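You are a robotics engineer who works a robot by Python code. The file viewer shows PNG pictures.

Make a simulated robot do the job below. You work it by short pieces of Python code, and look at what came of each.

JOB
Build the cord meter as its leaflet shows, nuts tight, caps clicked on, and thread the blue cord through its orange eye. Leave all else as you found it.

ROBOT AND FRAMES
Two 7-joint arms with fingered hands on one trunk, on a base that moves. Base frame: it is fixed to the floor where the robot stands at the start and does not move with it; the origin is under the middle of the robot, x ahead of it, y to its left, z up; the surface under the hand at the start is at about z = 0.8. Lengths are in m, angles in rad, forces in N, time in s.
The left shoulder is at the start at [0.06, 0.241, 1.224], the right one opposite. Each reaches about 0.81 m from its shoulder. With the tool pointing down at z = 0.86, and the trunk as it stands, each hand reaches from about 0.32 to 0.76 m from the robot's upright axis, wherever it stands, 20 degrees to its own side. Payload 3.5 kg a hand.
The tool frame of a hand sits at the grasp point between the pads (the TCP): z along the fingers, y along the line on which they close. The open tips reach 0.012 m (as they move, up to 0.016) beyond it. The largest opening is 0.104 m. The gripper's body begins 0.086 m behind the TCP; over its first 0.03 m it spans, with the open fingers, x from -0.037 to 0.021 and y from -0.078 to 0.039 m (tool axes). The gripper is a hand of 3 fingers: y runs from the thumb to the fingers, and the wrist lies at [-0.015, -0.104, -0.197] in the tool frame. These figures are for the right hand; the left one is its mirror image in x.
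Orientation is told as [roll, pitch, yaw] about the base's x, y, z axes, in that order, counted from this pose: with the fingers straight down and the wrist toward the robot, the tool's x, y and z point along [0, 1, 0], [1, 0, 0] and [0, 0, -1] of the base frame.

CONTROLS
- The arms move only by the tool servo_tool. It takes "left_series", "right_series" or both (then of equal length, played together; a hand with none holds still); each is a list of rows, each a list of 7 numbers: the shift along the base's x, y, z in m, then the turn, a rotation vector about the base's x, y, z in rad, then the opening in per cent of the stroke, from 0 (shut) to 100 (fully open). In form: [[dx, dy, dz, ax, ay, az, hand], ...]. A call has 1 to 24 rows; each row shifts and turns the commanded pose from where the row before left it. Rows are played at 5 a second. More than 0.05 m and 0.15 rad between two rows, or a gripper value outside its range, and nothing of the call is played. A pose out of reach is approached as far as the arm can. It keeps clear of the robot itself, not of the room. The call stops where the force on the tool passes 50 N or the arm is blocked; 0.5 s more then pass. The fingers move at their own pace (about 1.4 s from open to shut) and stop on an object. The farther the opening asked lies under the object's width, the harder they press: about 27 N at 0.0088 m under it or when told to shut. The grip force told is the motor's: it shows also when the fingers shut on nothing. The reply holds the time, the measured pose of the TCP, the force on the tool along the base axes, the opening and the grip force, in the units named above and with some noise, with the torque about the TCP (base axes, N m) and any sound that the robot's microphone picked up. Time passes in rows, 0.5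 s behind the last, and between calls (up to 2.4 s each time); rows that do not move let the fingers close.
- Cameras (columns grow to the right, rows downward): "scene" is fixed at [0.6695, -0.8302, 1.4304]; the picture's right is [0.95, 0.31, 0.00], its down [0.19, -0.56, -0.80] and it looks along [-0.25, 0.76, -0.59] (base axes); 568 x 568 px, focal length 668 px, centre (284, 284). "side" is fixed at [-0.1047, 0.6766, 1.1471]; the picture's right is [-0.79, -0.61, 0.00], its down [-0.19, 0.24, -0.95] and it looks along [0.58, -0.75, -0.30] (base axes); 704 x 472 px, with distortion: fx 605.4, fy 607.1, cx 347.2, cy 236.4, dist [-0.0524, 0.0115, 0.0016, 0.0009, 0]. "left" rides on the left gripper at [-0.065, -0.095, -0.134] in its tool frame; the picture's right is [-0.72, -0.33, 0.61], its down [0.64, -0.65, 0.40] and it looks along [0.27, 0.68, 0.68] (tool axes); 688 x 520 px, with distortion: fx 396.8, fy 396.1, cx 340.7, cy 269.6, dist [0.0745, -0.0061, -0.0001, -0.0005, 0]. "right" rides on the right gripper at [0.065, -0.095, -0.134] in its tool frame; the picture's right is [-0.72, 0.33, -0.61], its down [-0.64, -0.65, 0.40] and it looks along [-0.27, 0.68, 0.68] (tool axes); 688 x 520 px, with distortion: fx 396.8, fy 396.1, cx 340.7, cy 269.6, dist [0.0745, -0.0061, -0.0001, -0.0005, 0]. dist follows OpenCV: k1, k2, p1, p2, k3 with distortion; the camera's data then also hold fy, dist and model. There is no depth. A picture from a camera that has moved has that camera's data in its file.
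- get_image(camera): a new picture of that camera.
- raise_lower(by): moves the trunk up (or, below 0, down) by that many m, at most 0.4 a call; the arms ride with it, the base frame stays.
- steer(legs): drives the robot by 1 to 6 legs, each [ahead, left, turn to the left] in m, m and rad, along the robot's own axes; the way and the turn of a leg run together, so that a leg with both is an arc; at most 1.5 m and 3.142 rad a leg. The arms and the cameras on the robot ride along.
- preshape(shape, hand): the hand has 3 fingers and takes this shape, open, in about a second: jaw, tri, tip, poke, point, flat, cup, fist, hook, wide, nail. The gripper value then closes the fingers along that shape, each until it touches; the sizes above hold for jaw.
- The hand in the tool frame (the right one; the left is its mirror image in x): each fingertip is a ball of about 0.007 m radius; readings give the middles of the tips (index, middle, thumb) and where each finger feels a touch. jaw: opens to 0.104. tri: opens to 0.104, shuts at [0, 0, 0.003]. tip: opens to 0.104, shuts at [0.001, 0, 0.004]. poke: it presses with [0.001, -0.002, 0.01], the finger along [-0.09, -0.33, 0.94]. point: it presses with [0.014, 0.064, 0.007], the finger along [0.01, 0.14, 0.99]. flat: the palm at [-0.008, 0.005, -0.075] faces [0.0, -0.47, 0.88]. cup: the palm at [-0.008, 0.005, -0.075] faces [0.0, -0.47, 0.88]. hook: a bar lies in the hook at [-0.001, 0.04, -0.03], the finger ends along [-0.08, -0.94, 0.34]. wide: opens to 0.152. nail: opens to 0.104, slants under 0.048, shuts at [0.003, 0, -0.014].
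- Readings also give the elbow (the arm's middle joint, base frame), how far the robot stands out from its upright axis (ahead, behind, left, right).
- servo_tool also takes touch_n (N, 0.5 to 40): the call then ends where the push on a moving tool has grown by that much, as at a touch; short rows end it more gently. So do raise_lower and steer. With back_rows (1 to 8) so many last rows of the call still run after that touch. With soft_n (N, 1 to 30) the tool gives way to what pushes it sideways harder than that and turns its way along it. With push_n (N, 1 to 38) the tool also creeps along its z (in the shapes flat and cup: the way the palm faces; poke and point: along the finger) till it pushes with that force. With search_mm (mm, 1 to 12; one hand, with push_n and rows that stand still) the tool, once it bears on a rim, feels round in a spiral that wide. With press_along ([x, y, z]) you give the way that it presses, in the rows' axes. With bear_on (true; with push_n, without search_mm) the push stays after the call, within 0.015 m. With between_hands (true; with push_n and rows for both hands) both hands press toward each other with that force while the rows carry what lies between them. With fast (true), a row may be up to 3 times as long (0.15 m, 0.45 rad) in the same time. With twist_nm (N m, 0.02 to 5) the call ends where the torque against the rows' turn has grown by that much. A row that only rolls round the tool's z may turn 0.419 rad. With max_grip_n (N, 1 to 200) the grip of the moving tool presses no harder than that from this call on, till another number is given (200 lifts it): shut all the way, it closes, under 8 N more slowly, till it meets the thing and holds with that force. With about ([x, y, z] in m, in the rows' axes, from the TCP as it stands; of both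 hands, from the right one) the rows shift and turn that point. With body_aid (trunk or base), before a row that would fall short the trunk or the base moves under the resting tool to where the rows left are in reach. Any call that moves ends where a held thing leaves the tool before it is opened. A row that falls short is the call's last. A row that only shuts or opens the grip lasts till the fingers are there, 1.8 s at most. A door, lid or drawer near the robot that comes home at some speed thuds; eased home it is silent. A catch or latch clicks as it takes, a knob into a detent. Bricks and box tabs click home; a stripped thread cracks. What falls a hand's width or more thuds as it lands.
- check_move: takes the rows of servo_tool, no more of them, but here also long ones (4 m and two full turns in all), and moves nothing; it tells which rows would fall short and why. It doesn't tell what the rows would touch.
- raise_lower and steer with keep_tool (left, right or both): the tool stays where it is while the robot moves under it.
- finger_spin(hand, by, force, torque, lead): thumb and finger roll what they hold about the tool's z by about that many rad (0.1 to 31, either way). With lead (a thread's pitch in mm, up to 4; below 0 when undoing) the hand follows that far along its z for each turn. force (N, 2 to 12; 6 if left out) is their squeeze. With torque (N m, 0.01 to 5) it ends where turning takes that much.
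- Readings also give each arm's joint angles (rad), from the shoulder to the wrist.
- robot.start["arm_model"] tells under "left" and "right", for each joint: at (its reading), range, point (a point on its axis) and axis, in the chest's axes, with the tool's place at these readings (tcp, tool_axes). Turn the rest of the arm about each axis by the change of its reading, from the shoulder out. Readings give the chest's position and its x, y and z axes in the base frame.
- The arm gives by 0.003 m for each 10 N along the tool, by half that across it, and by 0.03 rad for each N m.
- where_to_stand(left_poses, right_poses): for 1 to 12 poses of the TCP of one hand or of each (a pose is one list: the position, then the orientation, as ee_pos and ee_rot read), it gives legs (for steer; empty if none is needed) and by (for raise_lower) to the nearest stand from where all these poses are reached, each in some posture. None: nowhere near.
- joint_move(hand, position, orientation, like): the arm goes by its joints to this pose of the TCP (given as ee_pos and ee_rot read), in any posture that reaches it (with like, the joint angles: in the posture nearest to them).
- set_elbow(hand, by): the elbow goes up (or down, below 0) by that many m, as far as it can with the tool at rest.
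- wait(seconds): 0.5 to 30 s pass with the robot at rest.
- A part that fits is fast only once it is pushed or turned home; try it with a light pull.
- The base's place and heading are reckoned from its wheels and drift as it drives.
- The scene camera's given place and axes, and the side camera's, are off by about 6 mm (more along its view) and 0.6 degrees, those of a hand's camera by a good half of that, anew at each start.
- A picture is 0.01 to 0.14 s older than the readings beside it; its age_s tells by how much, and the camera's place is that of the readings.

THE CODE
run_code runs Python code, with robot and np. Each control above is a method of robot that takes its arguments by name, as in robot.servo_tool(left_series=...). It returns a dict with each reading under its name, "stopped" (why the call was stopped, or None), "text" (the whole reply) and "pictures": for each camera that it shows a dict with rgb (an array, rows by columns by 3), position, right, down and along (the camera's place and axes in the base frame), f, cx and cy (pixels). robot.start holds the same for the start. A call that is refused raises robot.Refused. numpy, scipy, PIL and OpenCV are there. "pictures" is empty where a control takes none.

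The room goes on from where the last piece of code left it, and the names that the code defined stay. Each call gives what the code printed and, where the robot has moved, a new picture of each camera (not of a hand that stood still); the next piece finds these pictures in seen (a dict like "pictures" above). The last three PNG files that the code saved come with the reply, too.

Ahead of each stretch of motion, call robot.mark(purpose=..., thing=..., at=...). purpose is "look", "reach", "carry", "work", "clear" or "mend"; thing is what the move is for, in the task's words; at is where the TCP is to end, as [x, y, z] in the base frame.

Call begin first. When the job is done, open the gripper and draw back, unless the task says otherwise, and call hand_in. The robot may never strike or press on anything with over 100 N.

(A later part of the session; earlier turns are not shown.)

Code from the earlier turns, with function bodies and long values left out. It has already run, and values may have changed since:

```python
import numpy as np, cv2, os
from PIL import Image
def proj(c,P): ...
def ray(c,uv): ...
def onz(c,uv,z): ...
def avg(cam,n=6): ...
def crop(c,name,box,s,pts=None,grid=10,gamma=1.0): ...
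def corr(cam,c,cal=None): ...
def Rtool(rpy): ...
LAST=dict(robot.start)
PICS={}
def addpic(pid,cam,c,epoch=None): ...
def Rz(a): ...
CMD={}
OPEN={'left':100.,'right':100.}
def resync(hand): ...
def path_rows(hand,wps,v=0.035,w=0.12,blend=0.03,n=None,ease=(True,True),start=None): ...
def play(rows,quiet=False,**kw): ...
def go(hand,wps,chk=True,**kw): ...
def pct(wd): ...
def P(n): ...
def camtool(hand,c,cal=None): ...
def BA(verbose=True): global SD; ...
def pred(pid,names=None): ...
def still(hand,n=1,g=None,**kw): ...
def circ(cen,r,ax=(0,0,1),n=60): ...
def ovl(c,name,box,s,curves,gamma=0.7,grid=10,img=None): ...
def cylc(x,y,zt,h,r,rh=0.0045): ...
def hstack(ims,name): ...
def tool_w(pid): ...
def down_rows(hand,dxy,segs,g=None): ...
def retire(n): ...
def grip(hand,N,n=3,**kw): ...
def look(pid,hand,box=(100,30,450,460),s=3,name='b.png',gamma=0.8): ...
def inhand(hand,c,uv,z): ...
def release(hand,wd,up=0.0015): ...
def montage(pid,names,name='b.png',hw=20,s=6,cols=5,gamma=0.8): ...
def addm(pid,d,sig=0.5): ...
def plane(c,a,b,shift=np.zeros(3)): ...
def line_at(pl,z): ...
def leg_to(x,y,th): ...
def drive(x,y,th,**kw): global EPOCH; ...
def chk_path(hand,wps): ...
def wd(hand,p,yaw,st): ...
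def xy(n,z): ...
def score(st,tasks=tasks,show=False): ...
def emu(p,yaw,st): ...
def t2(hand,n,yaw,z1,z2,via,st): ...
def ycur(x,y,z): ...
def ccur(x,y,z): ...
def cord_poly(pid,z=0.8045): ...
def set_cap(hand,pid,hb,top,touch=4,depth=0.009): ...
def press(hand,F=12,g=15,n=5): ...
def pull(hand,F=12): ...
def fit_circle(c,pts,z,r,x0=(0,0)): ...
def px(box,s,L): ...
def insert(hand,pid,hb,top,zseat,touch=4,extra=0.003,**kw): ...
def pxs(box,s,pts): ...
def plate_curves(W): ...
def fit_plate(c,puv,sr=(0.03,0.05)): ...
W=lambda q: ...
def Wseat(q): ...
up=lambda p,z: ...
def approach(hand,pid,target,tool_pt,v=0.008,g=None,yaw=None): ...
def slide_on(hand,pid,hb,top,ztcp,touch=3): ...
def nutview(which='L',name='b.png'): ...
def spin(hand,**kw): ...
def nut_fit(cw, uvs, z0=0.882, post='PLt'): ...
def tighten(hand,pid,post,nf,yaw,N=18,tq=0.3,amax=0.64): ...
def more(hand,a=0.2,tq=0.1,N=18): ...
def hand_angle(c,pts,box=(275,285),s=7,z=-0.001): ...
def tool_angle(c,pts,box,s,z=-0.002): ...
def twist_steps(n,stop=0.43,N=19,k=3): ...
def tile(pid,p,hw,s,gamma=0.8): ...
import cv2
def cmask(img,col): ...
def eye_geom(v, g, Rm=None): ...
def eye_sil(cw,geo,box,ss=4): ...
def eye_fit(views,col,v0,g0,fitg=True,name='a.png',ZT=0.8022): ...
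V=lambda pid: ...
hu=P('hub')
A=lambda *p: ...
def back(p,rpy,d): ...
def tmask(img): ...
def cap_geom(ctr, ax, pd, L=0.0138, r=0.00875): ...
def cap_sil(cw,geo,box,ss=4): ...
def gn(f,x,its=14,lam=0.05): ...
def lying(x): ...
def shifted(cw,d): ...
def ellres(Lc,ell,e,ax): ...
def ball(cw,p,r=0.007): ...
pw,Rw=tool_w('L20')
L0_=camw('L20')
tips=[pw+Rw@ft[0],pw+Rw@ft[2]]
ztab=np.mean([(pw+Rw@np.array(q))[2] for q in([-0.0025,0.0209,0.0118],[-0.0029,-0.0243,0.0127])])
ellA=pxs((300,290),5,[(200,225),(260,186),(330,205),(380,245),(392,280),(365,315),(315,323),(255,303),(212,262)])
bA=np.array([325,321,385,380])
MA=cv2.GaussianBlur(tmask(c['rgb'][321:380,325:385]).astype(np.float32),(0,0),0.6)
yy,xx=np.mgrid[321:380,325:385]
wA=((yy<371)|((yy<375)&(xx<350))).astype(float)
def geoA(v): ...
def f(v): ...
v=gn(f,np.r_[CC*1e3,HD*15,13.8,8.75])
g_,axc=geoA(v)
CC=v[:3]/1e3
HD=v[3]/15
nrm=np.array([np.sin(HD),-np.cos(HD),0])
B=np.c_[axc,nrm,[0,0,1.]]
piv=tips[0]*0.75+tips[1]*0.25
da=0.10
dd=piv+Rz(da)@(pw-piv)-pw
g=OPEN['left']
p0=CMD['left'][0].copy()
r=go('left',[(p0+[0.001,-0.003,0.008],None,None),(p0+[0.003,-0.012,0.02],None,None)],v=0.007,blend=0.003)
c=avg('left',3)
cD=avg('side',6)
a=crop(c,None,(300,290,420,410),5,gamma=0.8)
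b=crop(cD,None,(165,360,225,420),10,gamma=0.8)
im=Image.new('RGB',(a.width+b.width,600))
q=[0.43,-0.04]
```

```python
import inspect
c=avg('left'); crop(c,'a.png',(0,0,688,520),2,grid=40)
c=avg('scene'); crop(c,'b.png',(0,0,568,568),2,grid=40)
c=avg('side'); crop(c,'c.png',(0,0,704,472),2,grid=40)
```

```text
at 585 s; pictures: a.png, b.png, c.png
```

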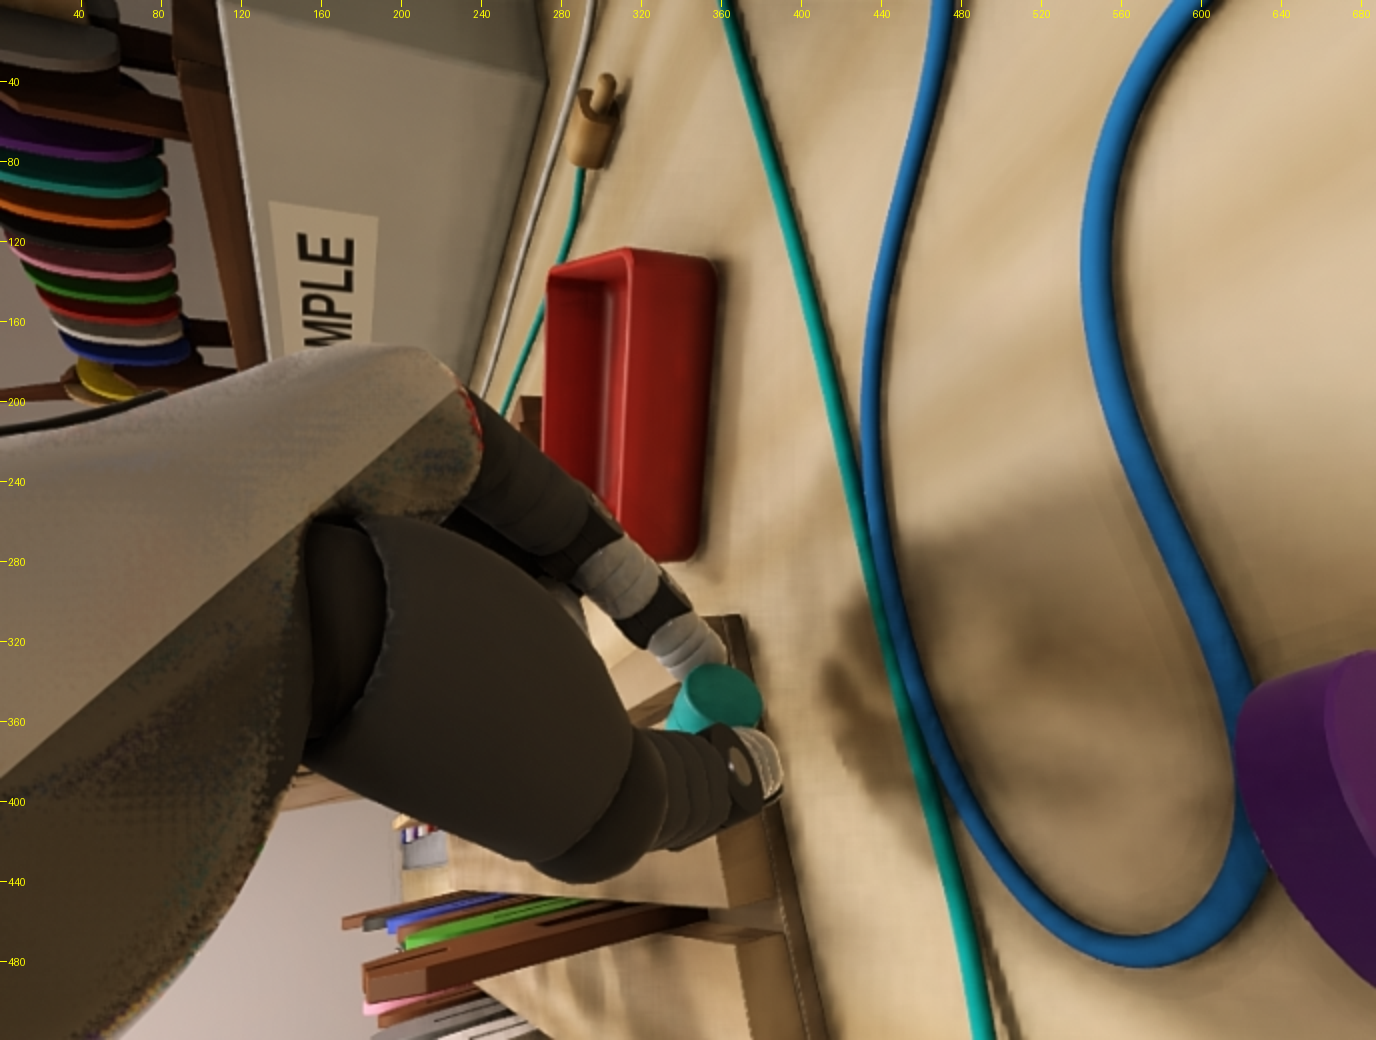

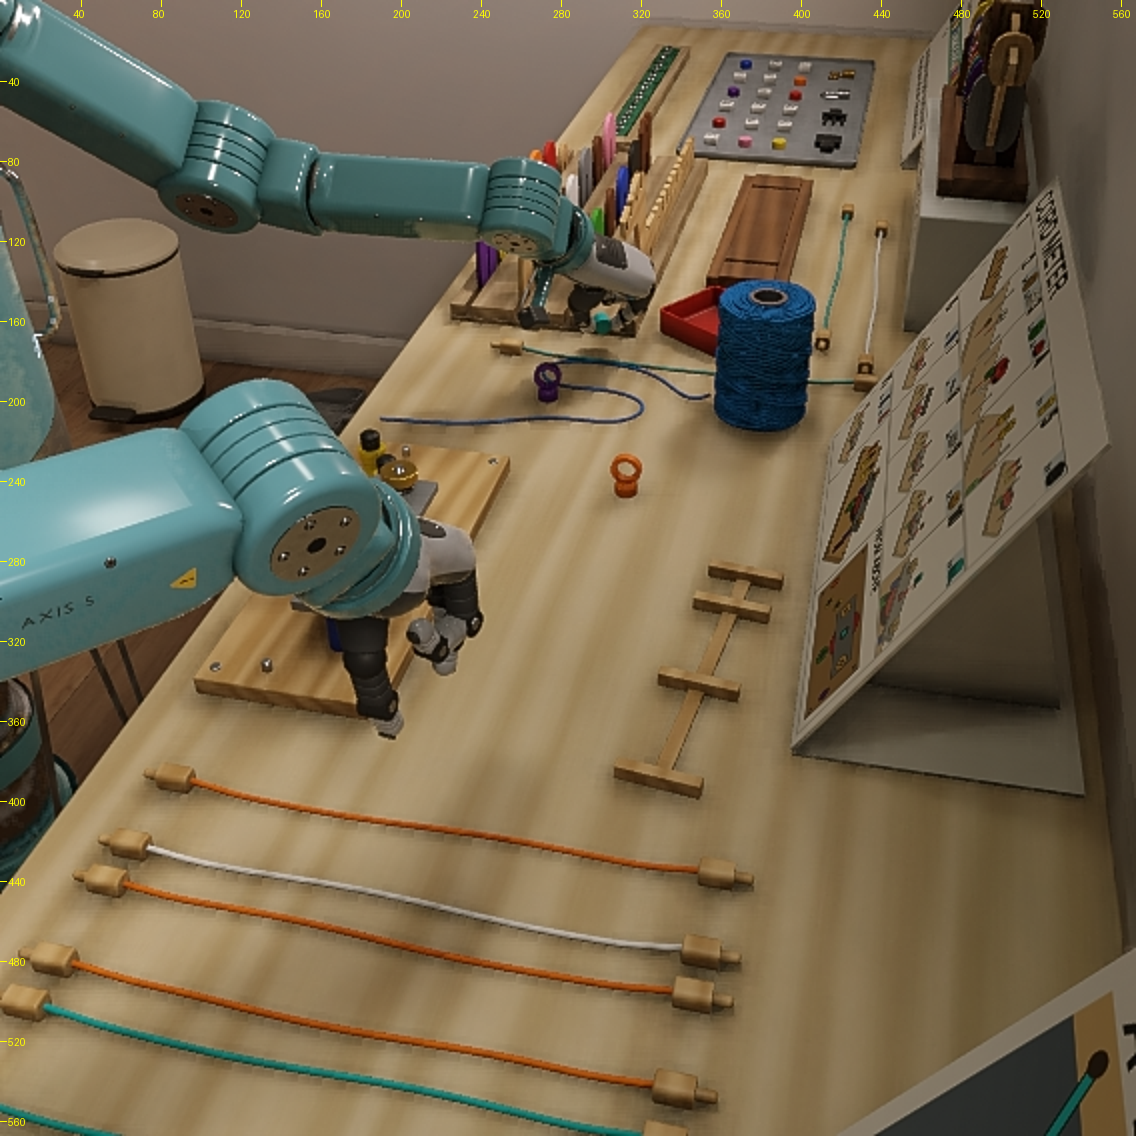

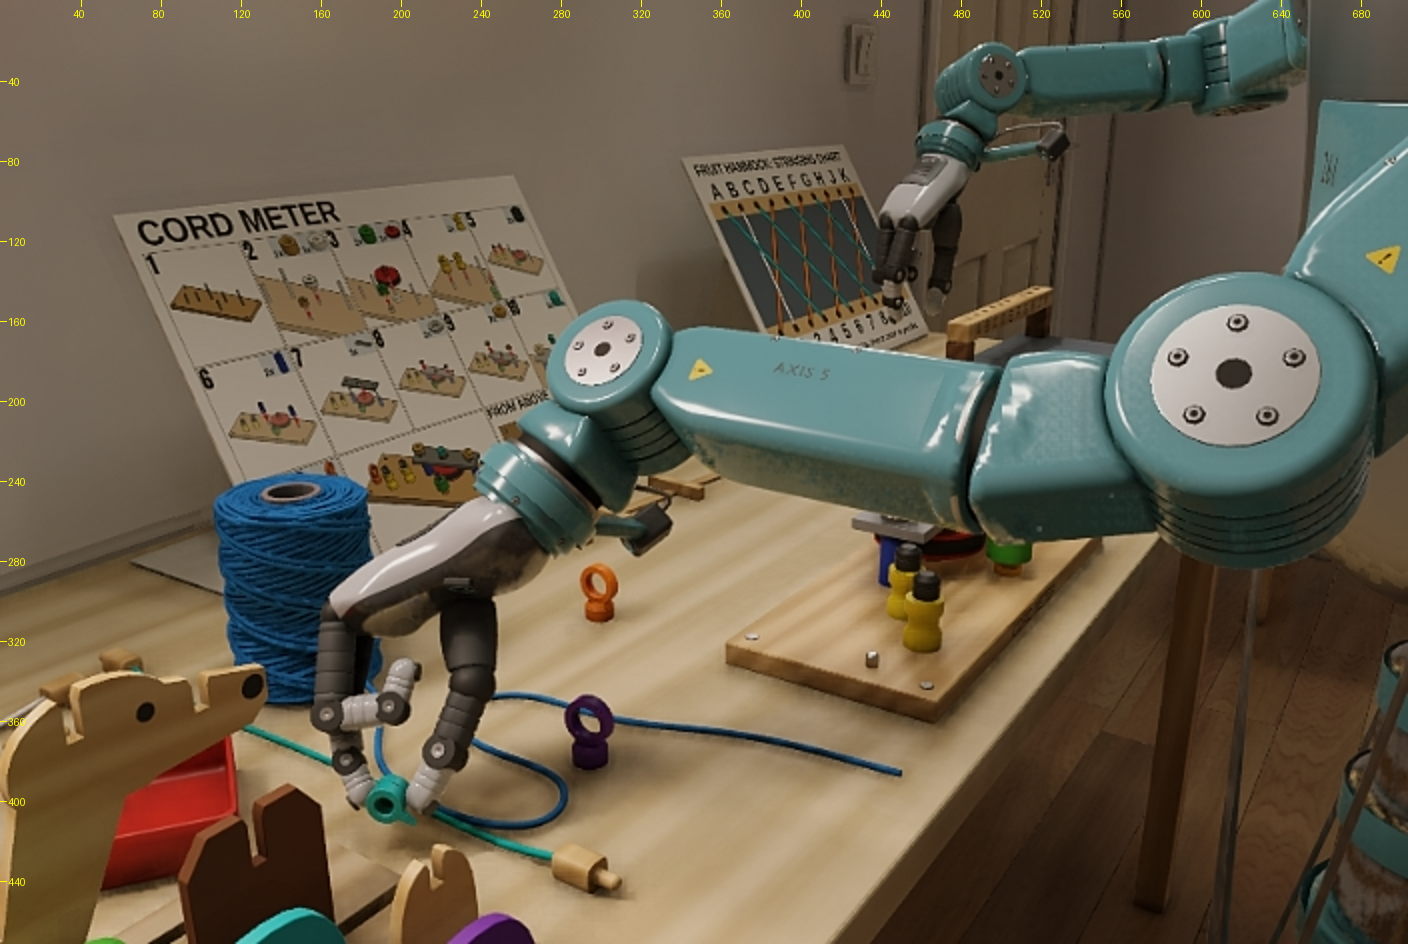

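```python
robot.mark(purpose='mend',thing='teal pointer cap',at=[0.43,-0.04,0.812])
wps=[([0.325,0.36,0.865],[0.58,0,0.565],0.0),([0.35,0.30,0.885],[0.45,0,0.55],None),([0.37,0.12,0.90],[-0.1,0,0.5],None),([0.42,-0.02,0.875],[-0.75,0,0.5],None),([0.43,-0.04,0.84],[-0.9,0,0.5],None)]
print(chk_path('left',[(w[0],w[1]) for w in wps]+[([0.43,-0.04,0.812],[-0.9,0,0.5])]))
rows=path_rows('left',wps,v=0.02,w=0.075)
print(len(rows))
```

```text
every row is in reach
27
at 585 s; pictures: scene, side
```

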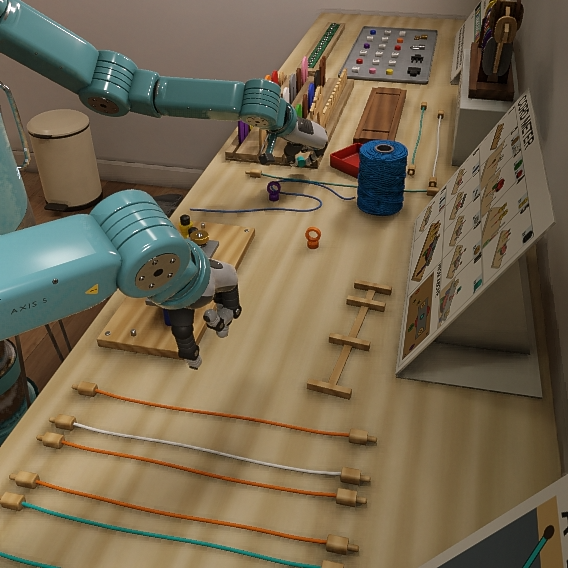

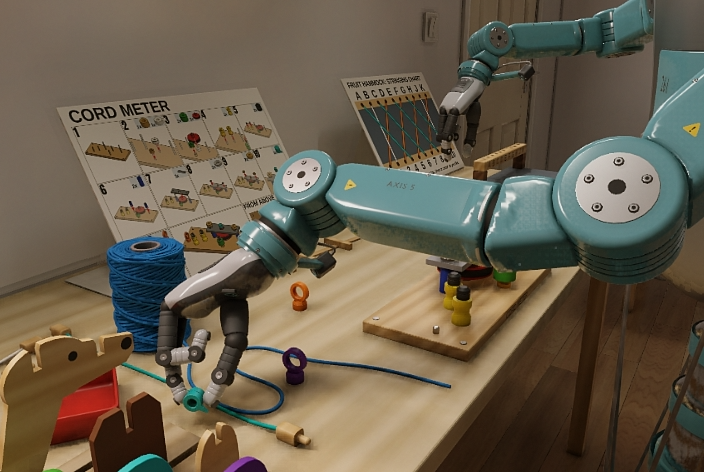

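```python
Rt=Rtool([-0.9,0,0.5]); p=A(0.43,-0.04,0.812)
for nm,t in dict(wrist=[0.015,-0.104,-0.197],cam=[-0.065,-0.095,-0.134],b1=[0.037,-0.078,-0.086],b2=[0.037,0.039,-0.086],mid=[0.028,0,-0.04]).items(): print(nm,p+Rt@A(*t))
rows=path_rows('left',wps,v=0.0235,w=0.085); print(len(rows))
r=play({'left':rows},max_grip_n=5)
print(r['left_fingertips'],r.get('left_touch'))
c=avg('left',3); crop(c,'a.png',(240,240,440,440),4,grid=20)
c=avg('scene'); u=proj(corr('scene',c),[CMD['left'][0]])[0]; crop(c,'b.png',(u[0]-50,u[1]-50,u[0]+50,u[1]+50),8,grid=20)
c=avg('side'); u=proj(corr('side',c),[CMD['left'][0]])[0]; crop(c,'c.png',(u[0]-50,u[1]-50,u[0]+50,u[1]+50),8,grid=20)
```

```text
wrist [0.2603 0.0537 0.9227]
cam [ 0.3157 -0.0289  0.9462]
b1 [0.3182 0.0019 0.8365]
b2 [0.4209 0.058  0.8365]
mid [0.4066 0.0028 0.8149]
24
left t=589.8 cmd [ 0.43 -0.04  0.84] cam [ 0.4268 -0.0413  0.8406] ee [ 0.4292 -0.0414  0.8412] rpy [-0.901  0.     0.499] F [0.1, 0.1, 0.3] T [0.01, 0.0, -0.01] w 0.0153 gf 3.4
  >> left joints allow a turn about the tool's z of: [0.349, -0.873]
[[-0.001, 0.0123, 0.0037], [0.0089, -0.0034, -0.0527], [-0.0001, -0.0163, 0.003]] [[-0.0013, 0.0072, 0.0043], None, [0.0009, -0.0101, 0.003]]
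at 590 s; pictures: scene, left, side, a.png, b.png, c.png
```

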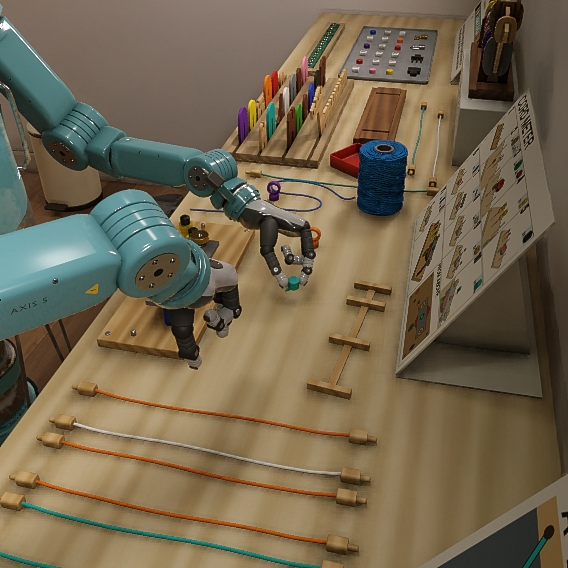

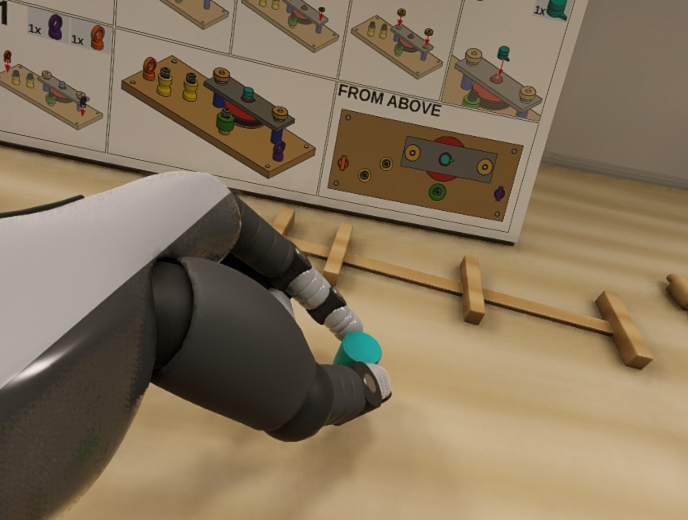

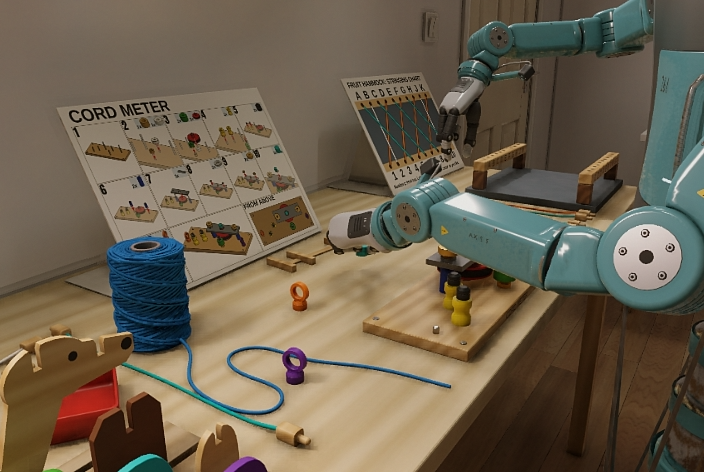

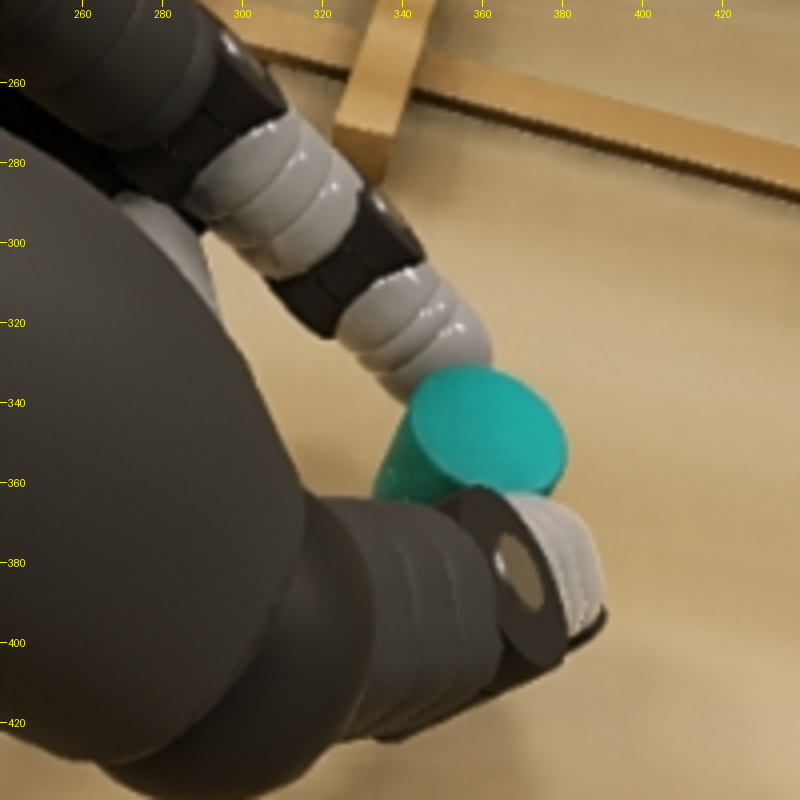

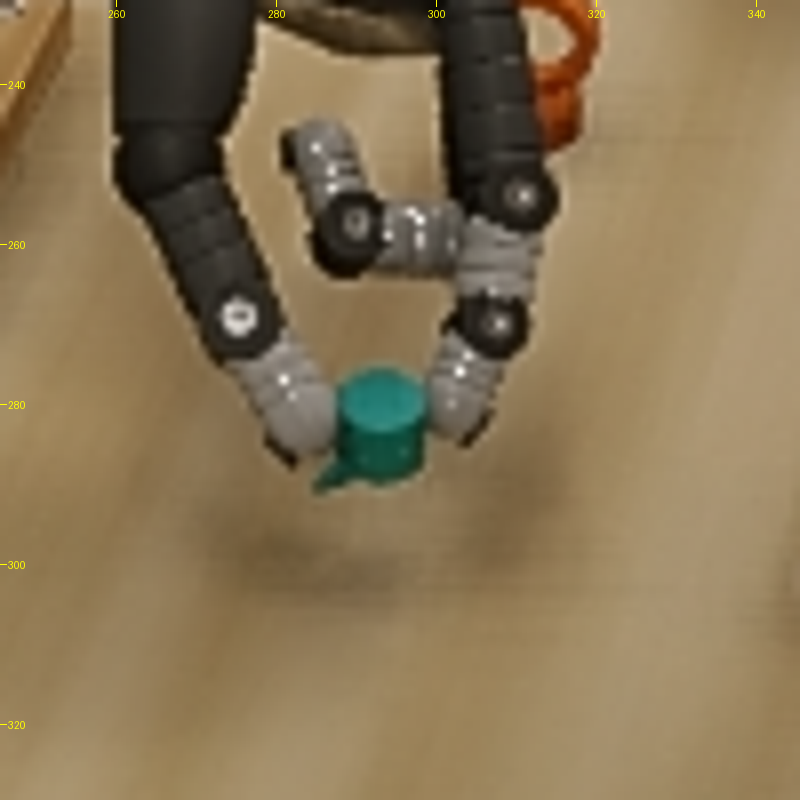

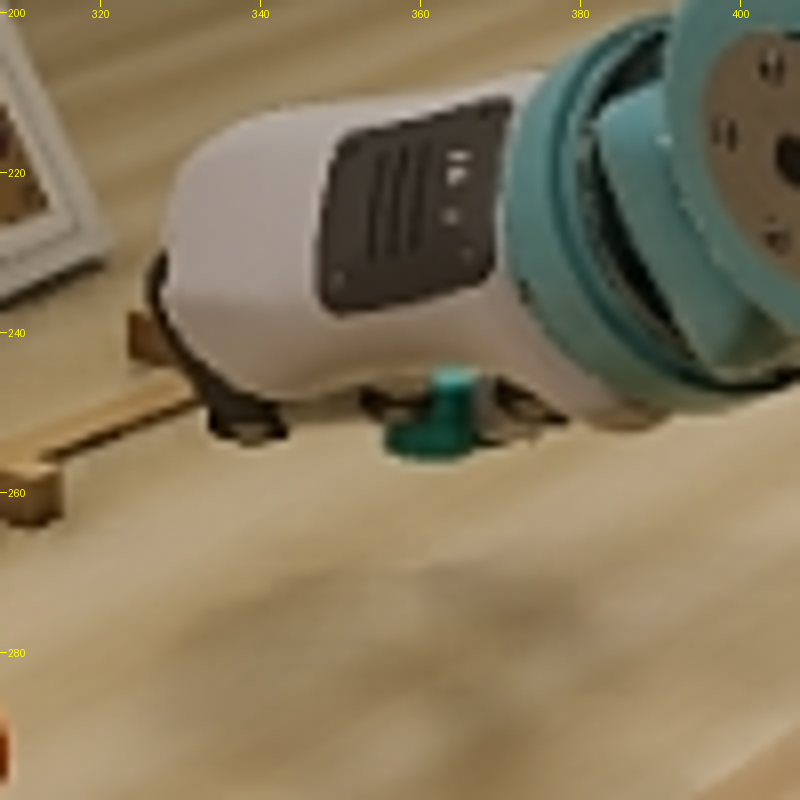

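```python
print({k:v for k,v in LAST.items() if 'elbow' in k})
r=play({'left':down_rows('left',[0,0],[(0.019,0.005),(0.012,0.001)])},touch_n=1.5)
print(r['left_fingertips'],r.get('left_touch'))
c=avg('scene'); u=proj(corr('scene',c),[CMD['left'][0]])[0]; crop(c,'b.png',(u[0]-50,u[1]-50,u[0]+50,u[1]+50),8,grid=20)
c=avg('side'); u=proj(corr('side',c),[CMD['left'][0]])[0]; crop(c,'c.png',(u[0]-50,u[1]-70,u[0]+150,u[1]+80),5,grid=20)
```

```text
{'left_elbow': [-0.0167, 0.0992, 0.9597], 'right_elbow': [0.2395, -0.6488, 1.1722]}
left t=593.7 cmd [ 0.43  -0.04   0.809] cam [ 0.4284 -0.0396  0.8103] ee [ 0.4283 -0.0402  0.8119] rpy [-0.899 -0.     0.5  ] F [-0.3, 0.1, 1.0] T [-0.04, 0.0, 0.02] w 0.0154 gf 2.8
STOPPED: stopped in row 16 (left hand): the force on the tool changed by as much as was asked; the commanded pose now lies on the row's line, as far along as the tool got
  >> left joints allow a turn about the tool's z of: [0.175, -0.698] | stopped in row 16 (left hand): the force on the tool changed by as much as was asked; the commanded pose now lies on the row's line, as far along as the tool got
[[-0.001, 0.0123, 0.0037], [0.0089, -0.0034, -0.0527], [-0.0005, -0.0165, 0.0031]] [[-0.0013, 0.0075, 0.0046], None, [0.001, -0.0094, 0.0027]]
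at 594 s; pictures: scene, left, side, b.png, c.png
```

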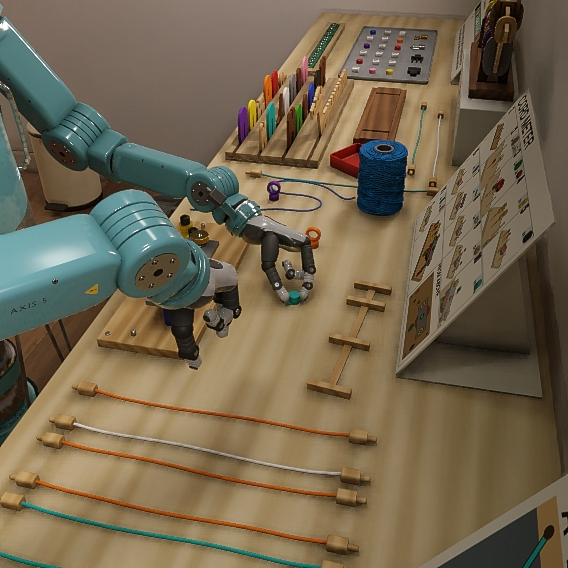

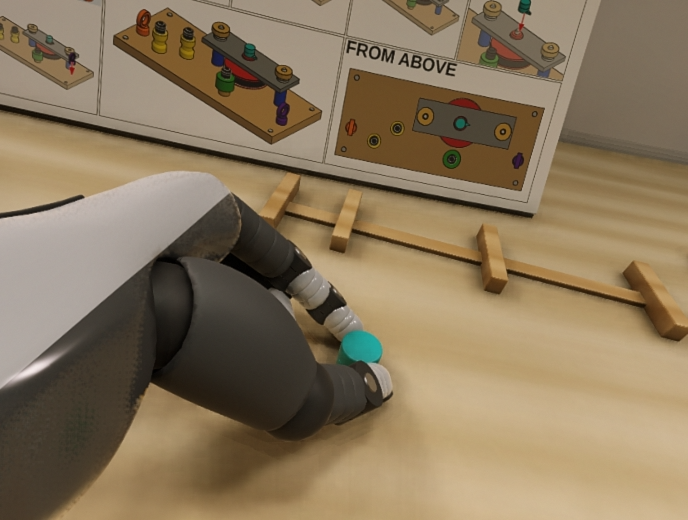

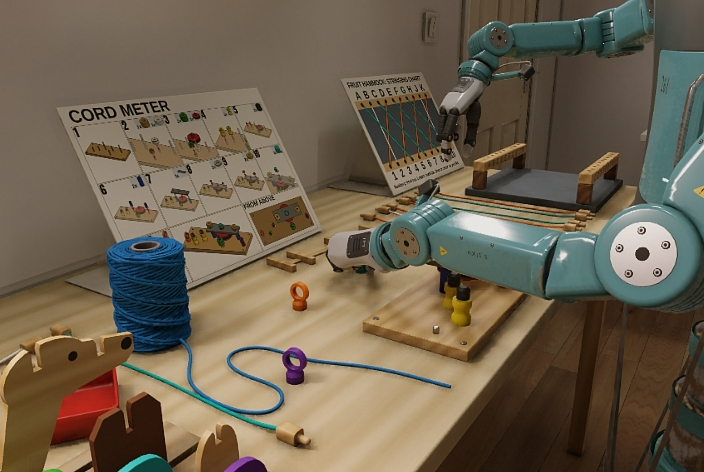

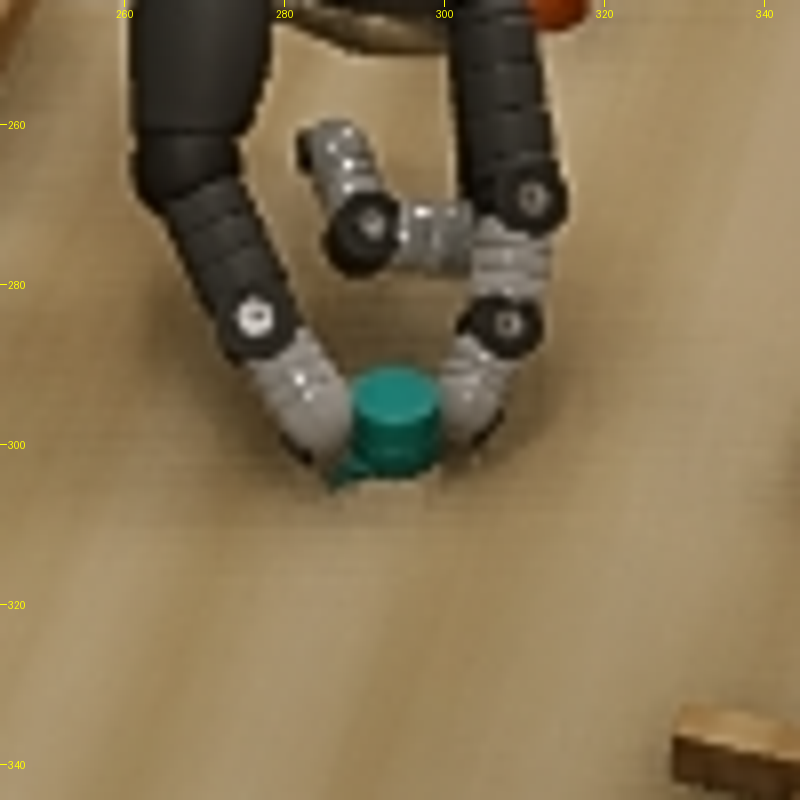

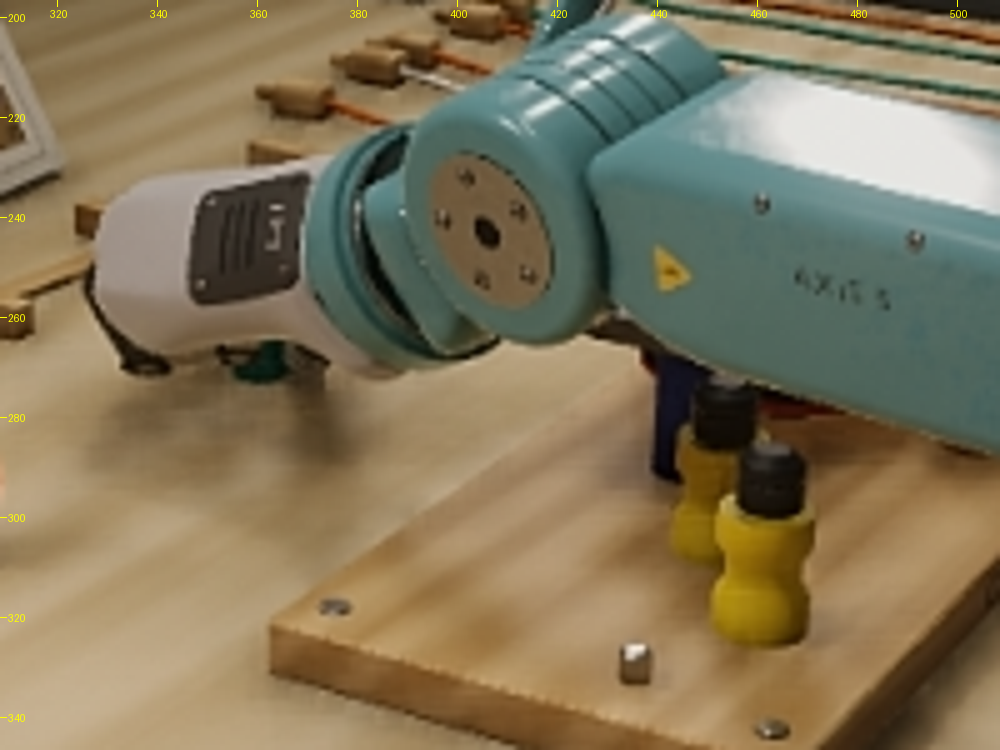

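```python
cs=corr('scene',avg('scene'))
ct=onz(cs,A(244+395/8-.5,244+395/8-.5+0)*0+A(293.7,294.0),0.8022+0.014); pt=onz(cs,A(285.8,305.3),0.8032); print(ct,pt,np.degrees(np.arctan2(*(pt-ct)[1::-1])))
r=play({'left':[[0,0,0,0,0,0,pct(0.027)],[0,0,0.0005,0,0,0,pct(0.036)],[0,0,0.001,0,0,0,pct(0.036)]]}); print(r['left_fingertips'],r.get('left_touch'))
p=CMD['left'][0]
wps=[([p[0],p[1]+0.002,0.835],[-0.75,0,0.4],None),([0.43,-0.042,0.845],[0,0,-0.4],None)]
print(chk_path('left',[(w[0],w[1]) for w in wps]))
c=avg('left',3); crop(c,'a.png',(240,240,440,440),4,grid=20)
```

```text
[ 0.4289 -0.0462  0.8162] [ 0.4207 -0.0612  0.8032] -118.46450312871168
left t=595.7 cmd [ 0.4284 -0.0396  0.8118] cam [ 0.4284 -0.0406  0.8115] ee [ 0.4287 -0.0408  0.8125] rpy [-0.899  0.002  0.499] F [-0.3, 0.6, 0.0] T [0.01, 0.02, -0.01] w 0.0357 gf 0.2
  >> left joints allow a turn about the tool's z of: [0.175, -0.698]
[[-0.0004, 0.0255, 0.0046], [0.0083, -0.0028, -0.0468], [-0.0001, -0.0255, 0.0027]] None
every row is in reach
at 596 s; pictures: scene, left, side, a.png
```

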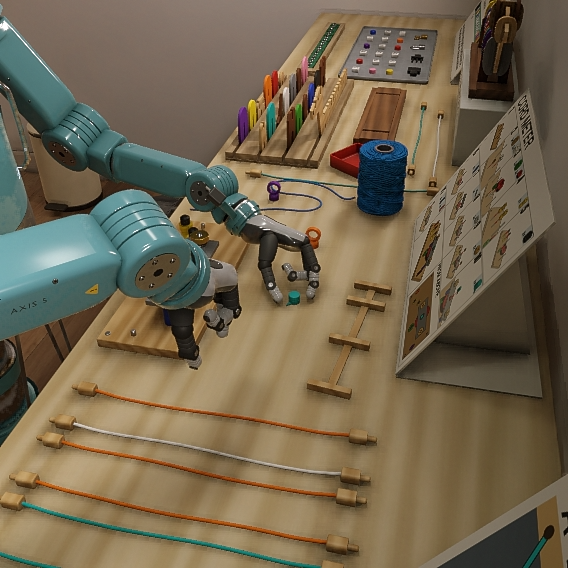

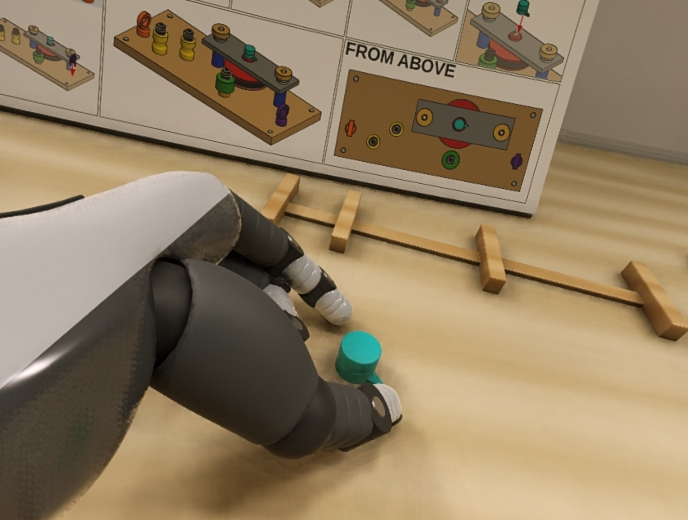

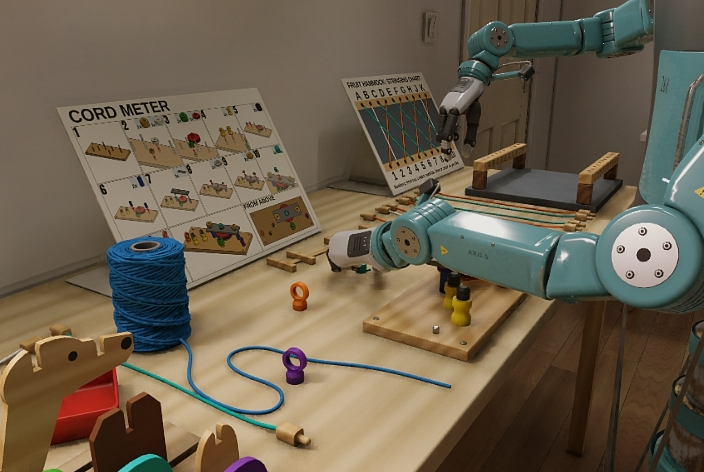

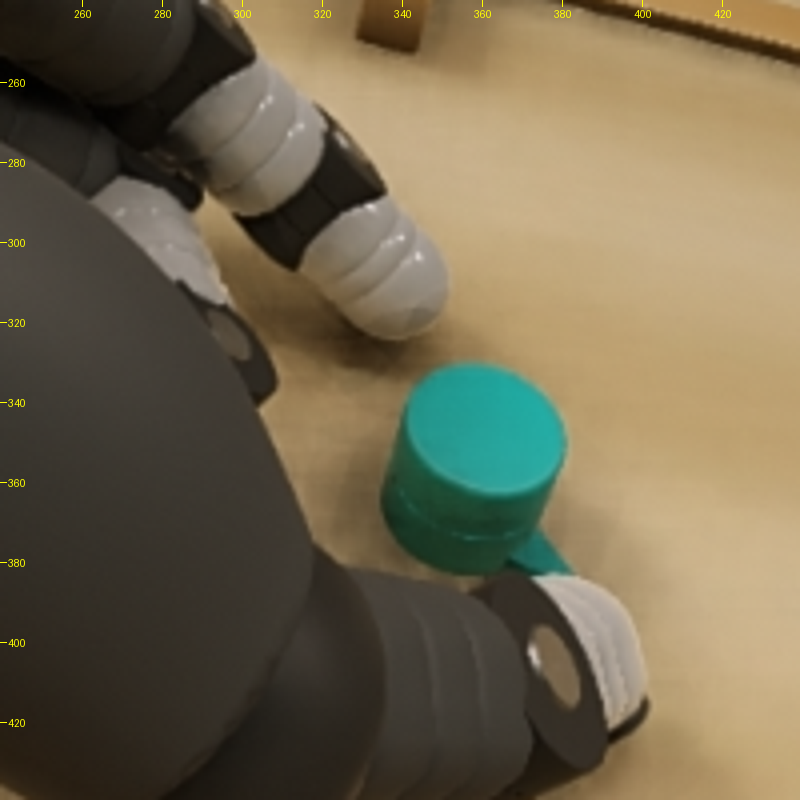

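```python
c0=avg('left'); addpic('L21','left',c0)
wps=[([p[0],p[1]+0.001,0.838],[-0.72,0,0.35],None),([0.429,-0.044,0.838],[0,0,-0.49],pct(0.032))]
r=go('left',wps,v=0.02,w=0.13,blend=0.008)
print(r['left_fingertips'])
c=look('L22','left',(0,0,688,520),2,'a.png')
crop(c,'b.png',(300,280,440,420),6,grid=20)
```

```text
left t=598.8 cmd [ 0.429 -0.044  0.838] cam [ 0.4283 -0.0456  0.838 ] ee [ 0.4294 -0.0441  0.8392] rpy [ 0.004 -0.    -0.489] F [0.1, 0.2, -0.2] T [-0.01, 0.02, -0.01] w 0.0331 gf 0.1
  >> left joints allow a turn about the tool's z of: [0.698, -1.396]
[[-0.0006, 0.0233, 0.0036], [0.0094, -0.0034, -0.0472], [-0.0006, -0.0246, 0.0025]]
{'lBL': [384, 624], 'lBR': [553, 300], 'lTL': [221, 557], 'lTR': [411, 218]}
at 599 s; pictures: scene, left, side, a.png, b.png
```

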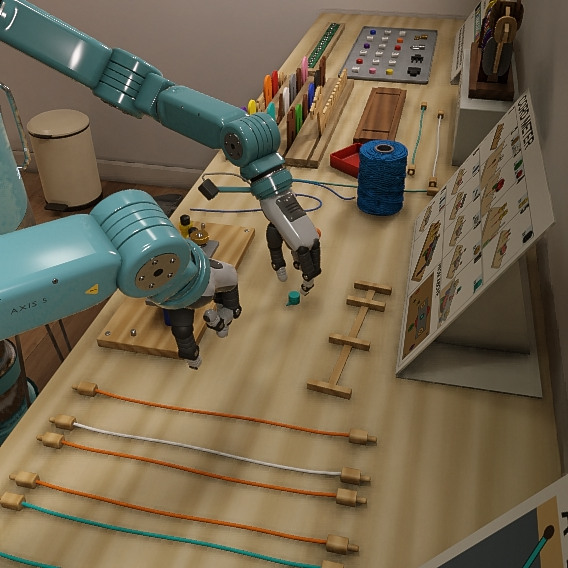

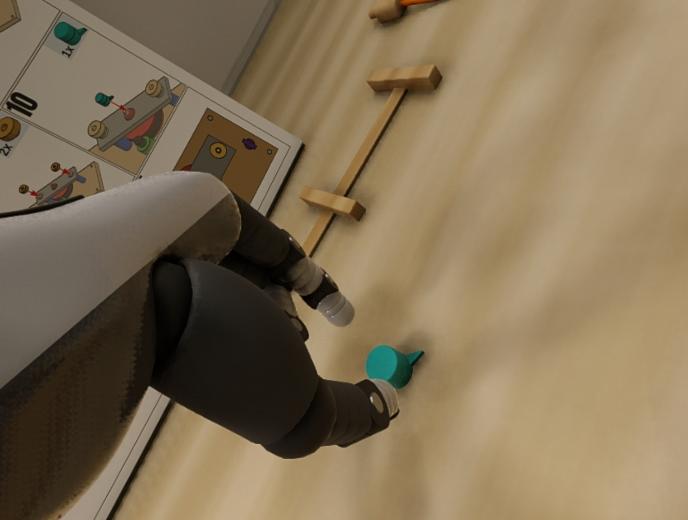

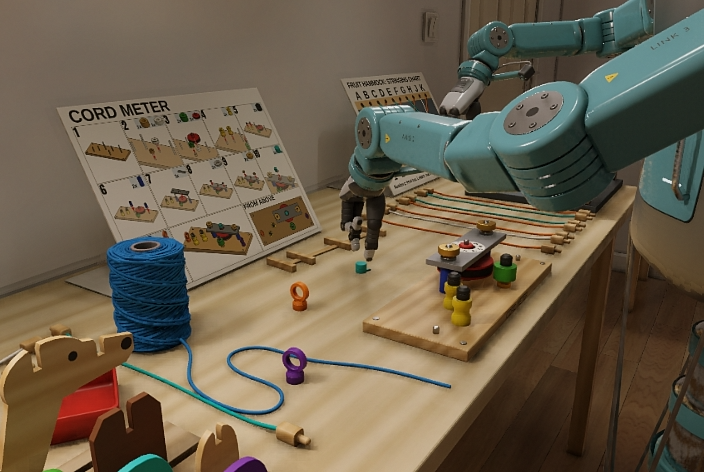

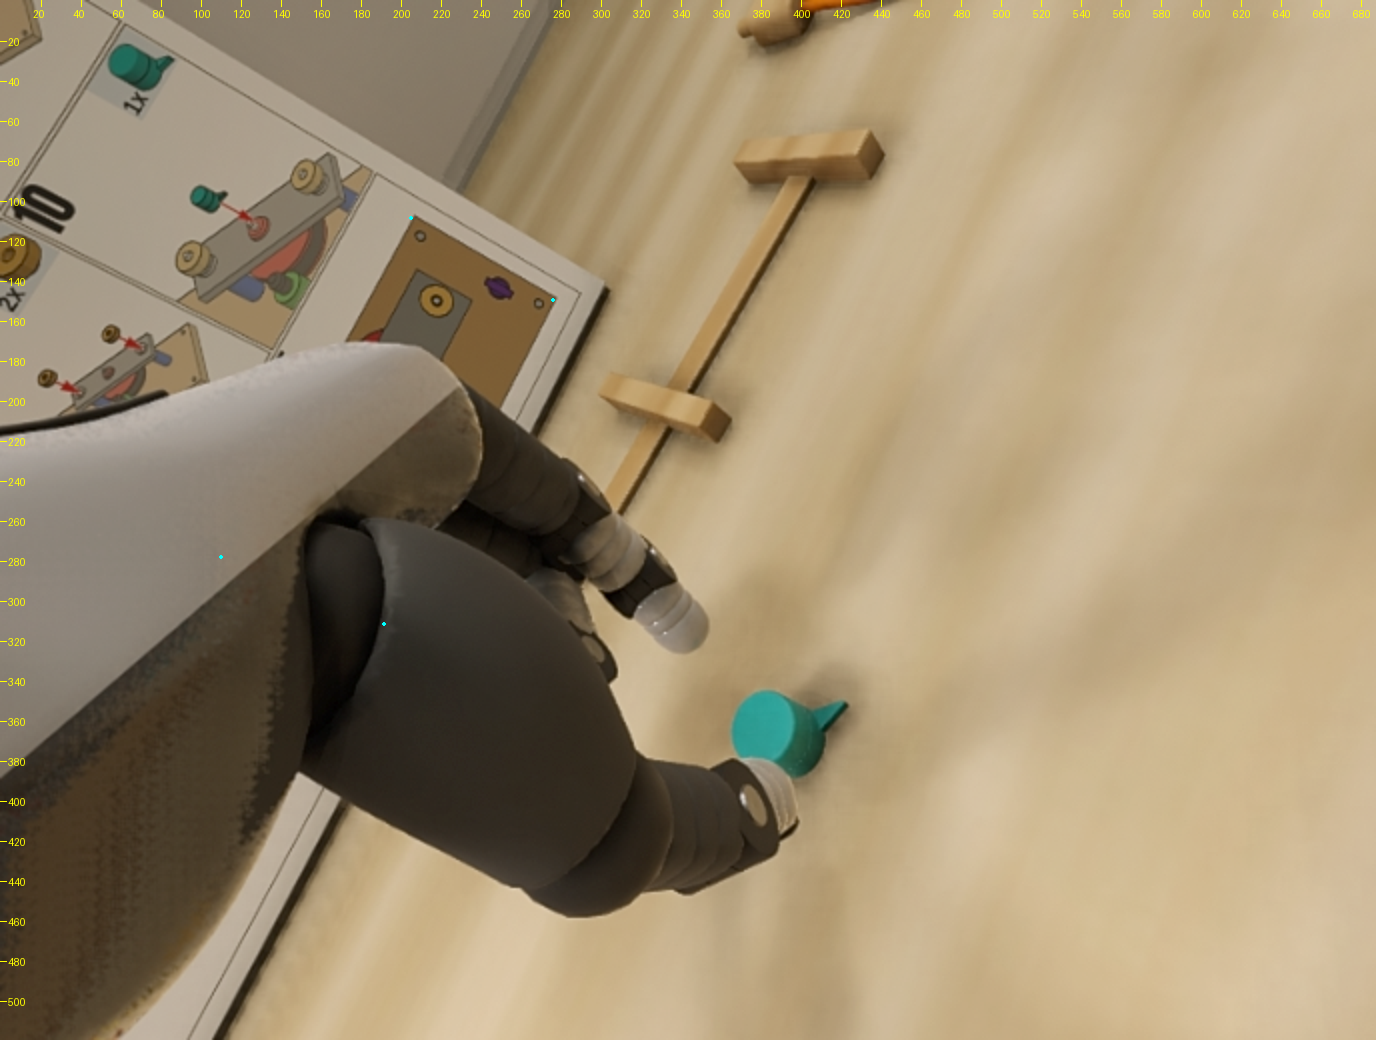

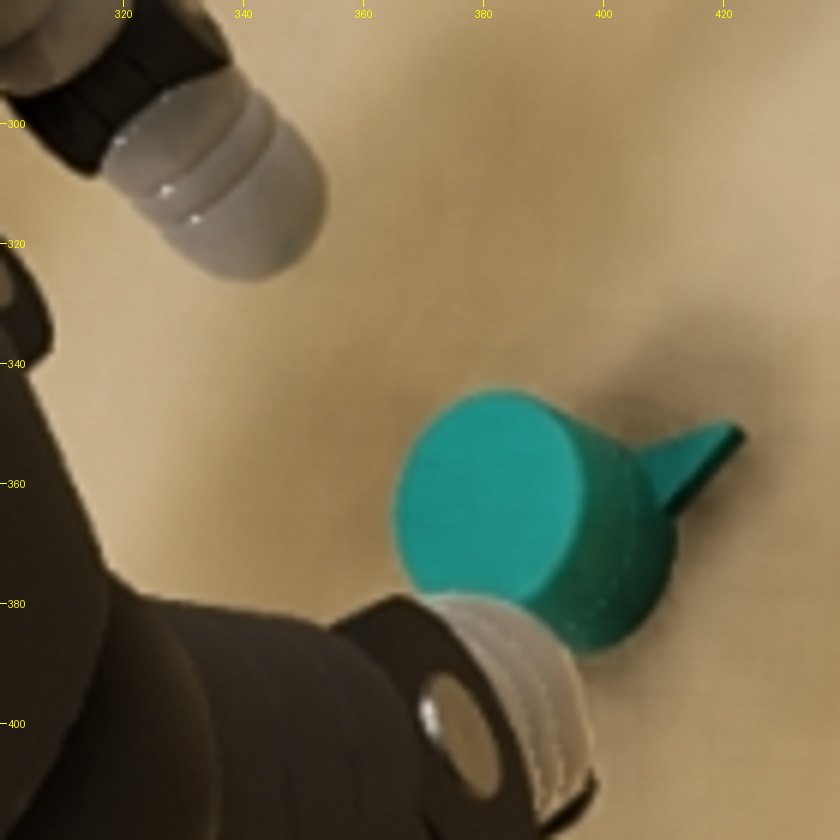

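```python
from scipy.optimize import least_squares
def circ_res(cam,uv,ctr,r,nrm=A(0,0,1)):
    out=[]
    for u in uv:
        d=ray(cam,u); d=d[1] if isinstance(d,tuple) else d; d=np.ravel(d); o=np.array(cam['position'])
        t=((ctr-o)@nrm)/(d@nrm); q=o+t*d; out.append(np.linalg.norm(q-ctr)-r)
    return np.array(out)
u22=pxs((300,280),6,[(500,390),(440,413),(403,468),(394,515),(403,568),(583,490),(573,440),(547,405),(569,553),(545,586),(470,396),(415,444)])
u21=pxs((240,240),4,[(470,363),(430,373),(405,410),(415,452),(450,483),(495,494),(540,483),(566,445),(555,402),(520,372)])
c22=corr('left',PICS['L22']['c']); c21=corr('left',PICS['L21']['c'])
f=lambda x:np.r_[circ_res(c22,u22,x[:3],x[3]),circ_res(c21,u21,x[:3],x[3])]*1e3
s=least_squares(f,[0.429,-0.044,0.816,0.00875]); print(s.x,np.std(s.fun))
for cc,uu in((c22,u22),(c21,u21)):
    s1=least_squares(lambda x:circ_res(cc,uu,x,0.00875)*1e3,[0.429,-0.044,0.816]); print(s1.x,np.std(s1.fun))
ct=camtool('left',PICS['L22']['c'])
for z in(0.020,0.0215,0.023):
    s1=least_squares(lambda x:circ_res(ct,u22,A(x[0],x[1],z),x[2])*1e3,[0,0,0.00875]); print(z,s1.x,np.std(s1.fun))
# the index ball as the same camera sees it
print(proj(ct,[[-0.0006,0.0233,0.0036]]), pxs((300,280),6,[(248,203)]))
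print('pointer',np.ravel(onz(ct,pxs((300,280),6,[(733,424)])[0],0.0215+0.012)))
```

```text
[ 0.4337 -0.0441  0.8086  0.0092] 0.1721492289279915
[ 0.4278 -0.0449  0.8166] 0.05809950290044031
[ 0.4275 -0.0431  0.816 ] 0.1714060424168332
0.02 [-0.0003 -0.0015  0.0087] 0.06117322805273251
0.0215 [ 0.0003 -0.0006  0.0087] 0.06176784520229912
0.023 [0.0009 0.0003 0.0088] 0.06236246235186296
[[341.5896 311.799 ]] [[340.8333 313.3333]]
pointer [-0.0166 -0.0015  0.0335]
at 599 s; pictures: none, as the robot has not moved
```

```python
r=play({'left':down_rows('left',[0,0],[(0.018,0.006),(0.0052,0.002)],g=pct(0.027))},touch_n=2)
print(r['left_fingertips'],r.get('left_touch'))
c=avg('left'); addpic('L23','left',c); crop(c,'b.png',(300,280,440,420),6,grid=20,pts=proj(camtool('left',c),[r['left_fingertips'][0],r['left_fingertips'][2]]))
c=avg('side'); u=proj(corr('side',c),[CMD['left'][0]])[0]; crop(c,'c.png',(u[0]-30,u[1]-40,u[0]+30,u[1]+20),12,grid=20)
c=avg('scene'); u=proj(corr('scene',c),[CMD['left'][0]])[0]; crop(c,'a.png',(u[0]-30,u[1]-40,u[0]+30,u[1]+20),12,grid=20)
```

```text
left t=600.4 cmd [ 0.429  -0.044   0.8148] cam [ 0.4291 -0.0444  0.8148] ee [ 0.4291 -0.0434  0.8169] rpy [ 0.001 -0.001 -0.487] F [-0.7, -0.7, 0.1] T [-0.05, 0.02, 0.01] w 0.0249 gf 0.1
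  >> left joints allow a turn about the tool's z of: [0.524, -1.396]
[[-0.0007, 0.0211, 0.0051], [0.0094, -0.0034, -0.0472], [0.0008, -0.0218, 0.0028]] None
at 600 s; pictures: scene, left, side, b.png, c.png, a.png
```

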